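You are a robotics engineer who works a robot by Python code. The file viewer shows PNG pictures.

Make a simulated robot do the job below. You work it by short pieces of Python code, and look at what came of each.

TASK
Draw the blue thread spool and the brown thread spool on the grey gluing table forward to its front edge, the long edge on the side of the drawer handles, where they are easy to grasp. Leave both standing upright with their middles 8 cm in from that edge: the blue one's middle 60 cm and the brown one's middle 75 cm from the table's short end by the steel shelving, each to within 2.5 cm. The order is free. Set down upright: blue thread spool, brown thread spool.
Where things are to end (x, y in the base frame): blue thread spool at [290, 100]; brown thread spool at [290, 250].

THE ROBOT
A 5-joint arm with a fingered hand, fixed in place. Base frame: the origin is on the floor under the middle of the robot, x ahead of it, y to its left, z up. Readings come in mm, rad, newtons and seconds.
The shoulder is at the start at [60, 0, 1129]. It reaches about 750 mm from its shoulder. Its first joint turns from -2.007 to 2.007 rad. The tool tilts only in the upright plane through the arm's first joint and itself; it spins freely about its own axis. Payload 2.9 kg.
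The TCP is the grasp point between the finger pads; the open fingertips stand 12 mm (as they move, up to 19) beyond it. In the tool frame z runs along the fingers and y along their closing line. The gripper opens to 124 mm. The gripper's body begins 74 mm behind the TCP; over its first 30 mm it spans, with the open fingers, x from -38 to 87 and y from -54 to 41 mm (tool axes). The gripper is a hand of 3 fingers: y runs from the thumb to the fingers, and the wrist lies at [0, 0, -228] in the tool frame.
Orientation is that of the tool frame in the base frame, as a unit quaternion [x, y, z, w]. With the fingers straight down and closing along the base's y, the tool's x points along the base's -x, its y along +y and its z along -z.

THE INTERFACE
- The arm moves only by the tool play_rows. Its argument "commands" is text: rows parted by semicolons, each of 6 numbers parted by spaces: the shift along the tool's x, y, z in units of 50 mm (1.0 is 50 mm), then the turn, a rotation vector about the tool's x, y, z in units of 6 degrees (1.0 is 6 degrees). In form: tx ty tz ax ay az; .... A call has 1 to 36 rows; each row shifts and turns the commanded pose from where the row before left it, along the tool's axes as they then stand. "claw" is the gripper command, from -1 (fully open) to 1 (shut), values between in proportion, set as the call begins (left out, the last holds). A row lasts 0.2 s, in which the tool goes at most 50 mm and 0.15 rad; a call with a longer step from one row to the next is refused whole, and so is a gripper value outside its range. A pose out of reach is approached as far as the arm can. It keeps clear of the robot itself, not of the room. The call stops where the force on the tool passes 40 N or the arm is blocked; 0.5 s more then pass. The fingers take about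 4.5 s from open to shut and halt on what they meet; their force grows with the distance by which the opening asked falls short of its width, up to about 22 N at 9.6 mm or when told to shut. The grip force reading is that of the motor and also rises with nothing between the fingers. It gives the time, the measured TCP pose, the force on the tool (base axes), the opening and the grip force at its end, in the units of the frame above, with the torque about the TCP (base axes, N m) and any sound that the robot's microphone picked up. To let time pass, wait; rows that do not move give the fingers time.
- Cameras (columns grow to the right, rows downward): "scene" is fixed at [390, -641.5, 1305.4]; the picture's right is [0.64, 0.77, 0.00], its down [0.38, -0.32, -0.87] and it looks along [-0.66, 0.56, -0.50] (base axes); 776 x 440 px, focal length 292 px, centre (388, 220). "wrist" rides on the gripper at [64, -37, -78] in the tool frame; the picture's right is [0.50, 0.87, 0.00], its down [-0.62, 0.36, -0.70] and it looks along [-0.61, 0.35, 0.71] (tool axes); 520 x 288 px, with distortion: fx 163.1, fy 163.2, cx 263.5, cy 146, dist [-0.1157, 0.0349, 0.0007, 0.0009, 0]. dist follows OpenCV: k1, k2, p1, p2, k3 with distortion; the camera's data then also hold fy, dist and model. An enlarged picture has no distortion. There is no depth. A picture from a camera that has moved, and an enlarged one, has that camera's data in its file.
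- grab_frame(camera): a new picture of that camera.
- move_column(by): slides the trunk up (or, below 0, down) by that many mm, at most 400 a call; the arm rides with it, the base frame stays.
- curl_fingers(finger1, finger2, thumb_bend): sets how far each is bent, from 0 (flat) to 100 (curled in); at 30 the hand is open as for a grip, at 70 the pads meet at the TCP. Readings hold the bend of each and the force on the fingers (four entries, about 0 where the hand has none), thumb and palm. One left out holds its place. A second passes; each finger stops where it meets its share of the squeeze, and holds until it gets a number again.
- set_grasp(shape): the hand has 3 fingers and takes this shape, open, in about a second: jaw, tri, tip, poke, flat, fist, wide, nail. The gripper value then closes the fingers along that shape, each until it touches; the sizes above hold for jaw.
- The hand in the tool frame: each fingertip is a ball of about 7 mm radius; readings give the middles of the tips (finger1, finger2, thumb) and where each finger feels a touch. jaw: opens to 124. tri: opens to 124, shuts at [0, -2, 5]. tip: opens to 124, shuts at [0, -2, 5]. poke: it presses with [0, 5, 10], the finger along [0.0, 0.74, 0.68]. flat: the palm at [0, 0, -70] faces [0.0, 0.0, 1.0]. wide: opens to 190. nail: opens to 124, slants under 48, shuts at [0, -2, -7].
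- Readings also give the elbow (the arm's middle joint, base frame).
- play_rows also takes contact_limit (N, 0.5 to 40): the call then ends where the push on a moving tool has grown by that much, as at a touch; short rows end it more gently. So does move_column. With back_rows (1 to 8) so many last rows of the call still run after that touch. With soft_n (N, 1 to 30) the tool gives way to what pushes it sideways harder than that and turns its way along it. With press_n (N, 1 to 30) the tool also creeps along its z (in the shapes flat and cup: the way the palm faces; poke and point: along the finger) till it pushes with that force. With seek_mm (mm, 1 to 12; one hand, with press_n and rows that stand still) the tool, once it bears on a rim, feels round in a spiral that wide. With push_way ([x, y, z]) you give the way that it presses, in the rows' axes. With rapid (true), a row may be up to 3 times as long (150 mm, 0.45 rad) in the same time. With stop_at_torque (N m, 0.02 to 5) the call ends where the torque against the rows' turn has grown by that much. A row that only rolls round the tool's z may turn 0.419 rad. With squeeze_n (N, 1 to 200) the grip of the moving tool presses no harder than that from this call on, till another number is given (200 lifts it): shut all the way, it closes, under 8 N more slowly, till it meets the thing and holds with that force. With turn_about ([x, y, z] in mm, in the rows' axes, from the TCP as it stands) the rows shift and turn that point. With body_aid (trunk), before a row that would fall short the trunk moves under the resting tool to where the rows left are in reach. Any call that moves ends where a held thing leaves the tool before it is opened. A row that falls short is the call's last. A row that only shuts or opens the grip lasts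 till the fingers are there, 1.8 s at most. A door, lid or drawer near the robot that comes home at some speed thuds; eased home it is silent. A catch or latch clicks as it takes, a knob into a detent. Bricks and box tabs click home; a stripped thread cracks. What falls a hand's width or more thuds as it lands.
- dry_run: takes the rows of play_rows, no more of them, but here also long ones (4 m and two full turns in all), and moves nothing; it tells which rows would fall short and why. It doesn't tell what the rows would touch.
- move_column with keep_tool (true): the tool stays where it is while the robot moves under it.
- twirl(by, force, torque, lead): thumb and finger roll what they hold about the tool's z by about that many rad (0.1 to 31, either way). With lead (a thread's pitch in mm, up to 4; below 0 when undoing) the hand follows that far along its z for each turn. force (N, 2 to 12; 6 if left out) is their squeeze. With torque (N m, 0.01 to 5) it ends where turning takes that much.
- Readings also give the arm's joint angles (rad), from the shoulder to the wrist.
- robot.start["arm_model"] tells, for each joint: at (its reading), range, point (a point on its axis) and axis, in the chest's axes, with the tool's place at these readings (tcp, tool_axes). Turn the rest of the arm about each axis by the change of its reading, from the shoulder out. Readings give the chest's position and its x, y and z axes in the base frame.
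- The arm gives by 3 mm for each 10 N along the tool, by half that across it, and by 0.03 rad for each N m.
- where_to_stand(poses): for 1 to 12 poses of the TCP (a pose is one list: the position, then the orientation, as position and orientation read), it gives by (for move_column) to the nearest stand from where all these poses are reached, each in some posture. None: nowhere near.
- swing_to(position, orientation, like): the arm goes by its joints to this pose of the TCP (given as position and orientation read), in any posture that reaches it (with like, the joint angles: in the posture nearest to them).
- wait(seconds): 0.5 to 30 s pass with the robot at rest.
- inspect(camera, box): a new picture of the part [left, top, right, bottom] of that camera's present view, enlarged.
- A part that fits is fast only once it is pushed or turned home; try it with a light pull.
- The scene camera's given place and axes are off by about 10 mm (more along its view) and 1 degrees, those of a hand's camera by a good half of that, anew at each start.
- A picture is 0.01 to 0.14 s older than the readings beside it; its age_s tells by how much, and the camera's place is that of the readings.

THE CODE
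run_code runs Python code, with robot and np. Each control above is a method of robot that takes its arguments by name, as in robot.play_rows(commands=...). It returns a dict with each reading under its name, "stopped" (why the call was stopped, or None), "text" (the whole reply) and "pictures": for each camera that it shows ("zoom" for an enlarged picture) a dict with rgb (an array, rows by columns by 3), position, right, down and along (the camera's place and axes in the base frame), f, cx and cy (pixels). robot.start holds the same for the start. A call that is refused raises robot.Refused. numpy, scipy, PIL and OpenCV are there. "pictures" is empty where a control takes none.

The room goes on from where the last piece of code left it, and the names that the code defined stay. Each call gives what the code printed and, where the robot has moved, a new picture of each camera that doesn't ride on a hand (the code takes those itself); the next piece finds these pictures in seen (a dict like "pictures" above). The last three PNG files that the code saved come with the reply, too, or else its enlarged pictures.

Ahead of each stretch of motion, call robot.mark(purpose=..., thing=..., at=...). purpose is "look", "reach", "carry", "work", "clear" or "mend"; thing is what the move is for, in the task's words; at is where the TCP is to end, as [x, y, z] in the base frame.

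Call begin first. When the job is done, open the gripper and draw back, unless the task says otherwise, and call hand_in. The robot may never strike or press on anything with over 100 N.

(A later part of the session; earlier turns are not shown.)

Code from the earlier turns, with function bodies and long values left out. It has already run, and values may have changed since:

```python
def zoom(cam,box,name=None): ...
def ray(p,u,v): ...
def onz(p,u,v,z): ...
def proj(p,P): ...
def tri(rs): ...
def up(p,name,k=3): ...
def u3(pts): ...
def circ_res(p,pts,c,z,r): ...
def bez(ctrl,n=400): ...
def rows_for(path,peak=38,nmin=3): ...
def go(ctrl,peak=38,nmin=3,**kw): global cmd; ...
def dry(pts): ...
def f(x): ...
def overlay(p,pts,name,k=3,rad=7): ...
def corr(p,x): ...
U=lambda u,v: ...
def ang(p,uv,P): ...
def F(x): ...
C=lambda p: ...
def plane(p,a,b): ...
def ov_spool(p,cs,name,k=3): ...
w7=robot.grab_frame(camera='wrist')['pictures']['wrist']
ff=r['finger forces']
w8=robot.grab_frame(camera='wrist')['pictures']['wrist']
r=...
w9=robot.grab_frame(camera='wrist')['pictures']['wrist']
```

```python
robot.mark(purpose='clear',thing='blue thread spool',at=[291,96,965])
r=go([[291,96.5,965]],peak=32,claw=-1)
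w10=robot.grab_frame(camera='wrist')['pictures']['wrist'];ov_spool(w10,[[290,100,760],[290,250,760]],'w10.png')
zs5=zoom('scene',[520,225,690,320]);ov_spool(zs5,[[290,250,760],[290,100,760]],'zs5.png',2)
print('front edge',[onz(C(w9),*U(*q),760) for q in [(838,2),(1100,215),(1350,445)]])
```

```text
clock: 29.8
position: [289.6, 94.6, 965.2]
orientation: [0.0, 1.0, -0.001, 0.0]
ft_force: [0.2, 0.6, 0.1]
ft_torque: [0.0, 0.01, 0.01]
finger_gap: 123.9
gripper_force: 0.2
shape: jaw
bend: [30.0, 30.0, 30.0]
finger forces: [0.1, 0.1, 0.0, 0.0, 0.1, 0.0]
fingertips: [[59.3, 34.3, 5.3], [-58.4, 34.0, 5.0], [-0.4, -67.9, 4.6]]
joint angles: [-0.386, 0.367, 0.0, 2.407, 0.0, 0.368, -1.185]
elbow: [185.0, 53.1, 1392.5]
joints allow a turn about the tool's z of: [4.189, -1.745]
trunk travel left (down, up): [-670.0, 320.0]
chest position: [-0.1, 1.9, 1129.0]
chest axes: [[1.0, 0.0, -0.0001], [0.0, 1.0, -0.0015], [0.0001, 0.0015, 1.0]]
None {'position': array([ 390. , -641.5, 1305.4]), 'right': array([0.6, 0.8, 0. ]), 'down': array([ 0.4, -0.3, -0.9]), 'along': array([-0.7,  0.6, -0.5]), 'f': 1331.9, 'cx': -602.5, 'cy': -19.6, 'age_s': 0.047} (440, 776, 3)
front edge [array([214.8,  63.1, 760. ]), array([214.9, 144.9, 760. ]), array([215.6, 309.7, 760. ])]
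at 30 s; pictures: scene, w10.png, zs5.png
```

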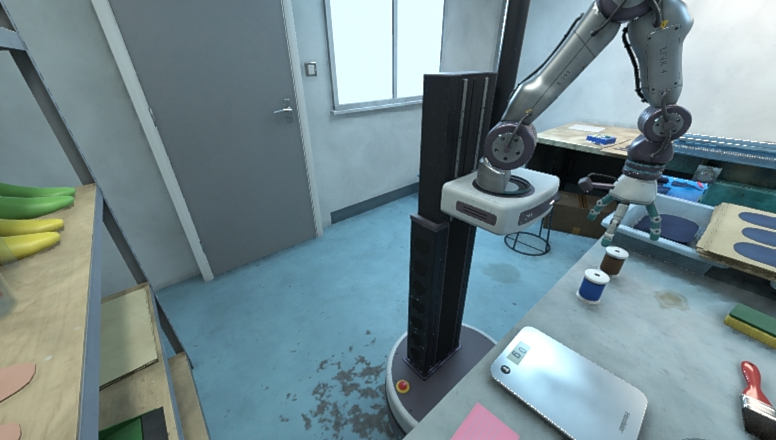

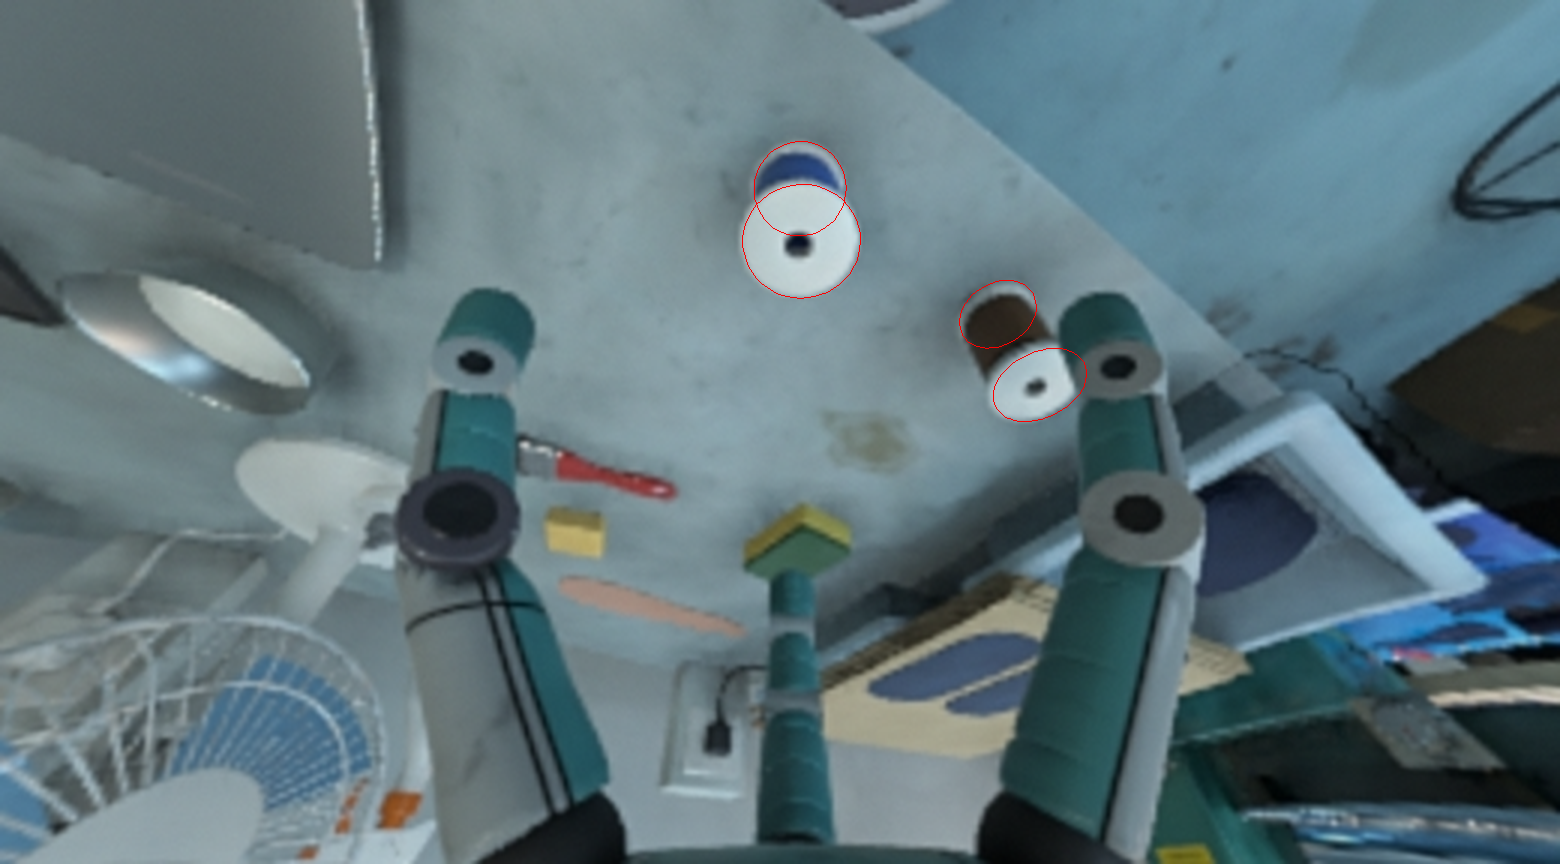

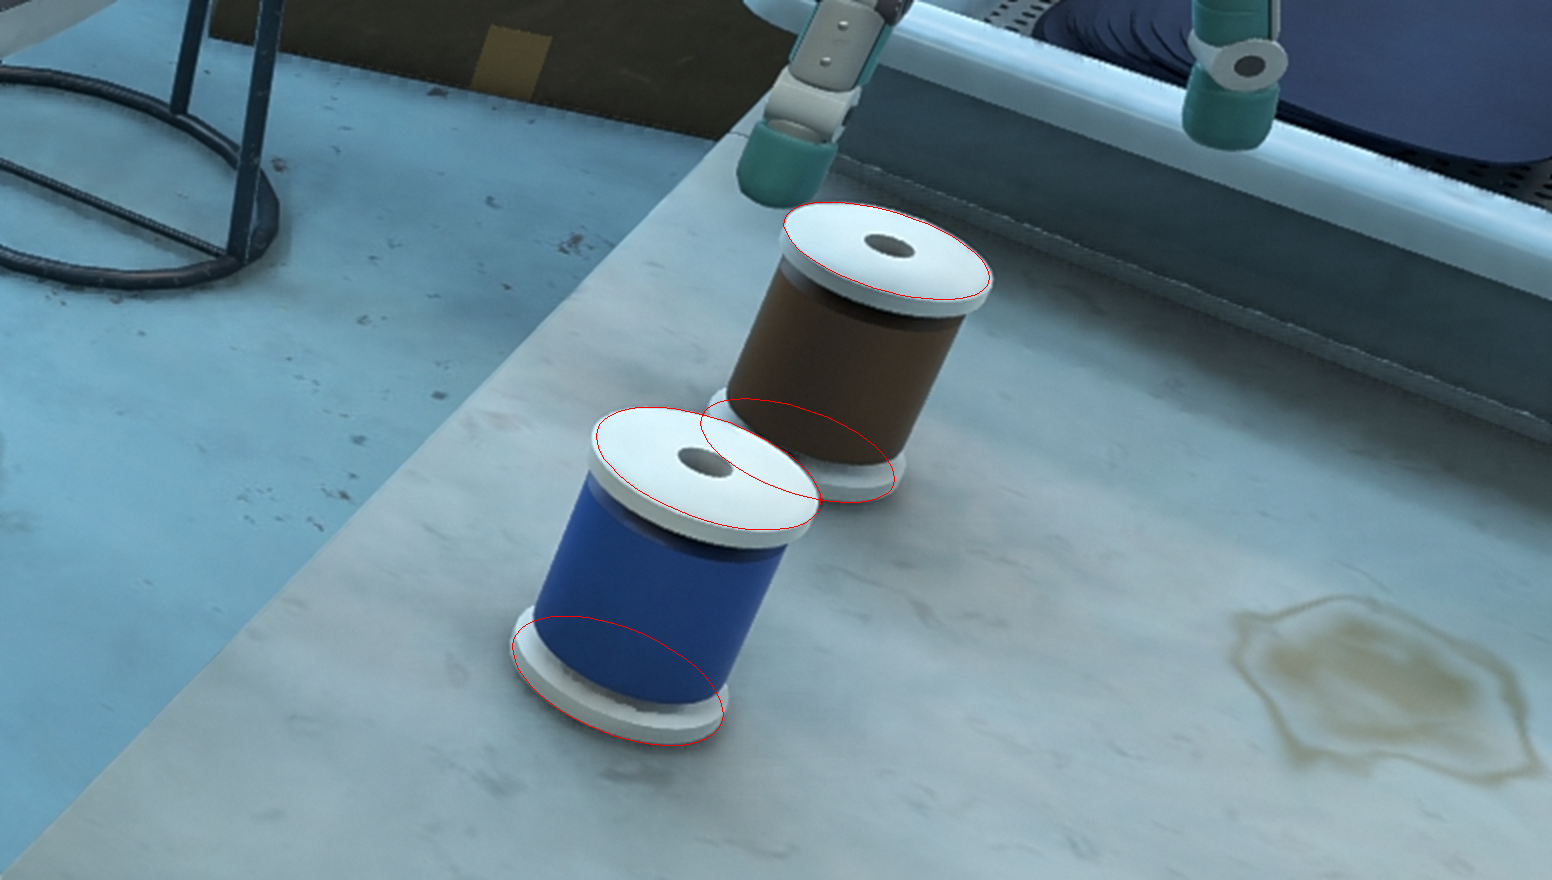

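Request:
hand_in()

```text
Handed in.
```

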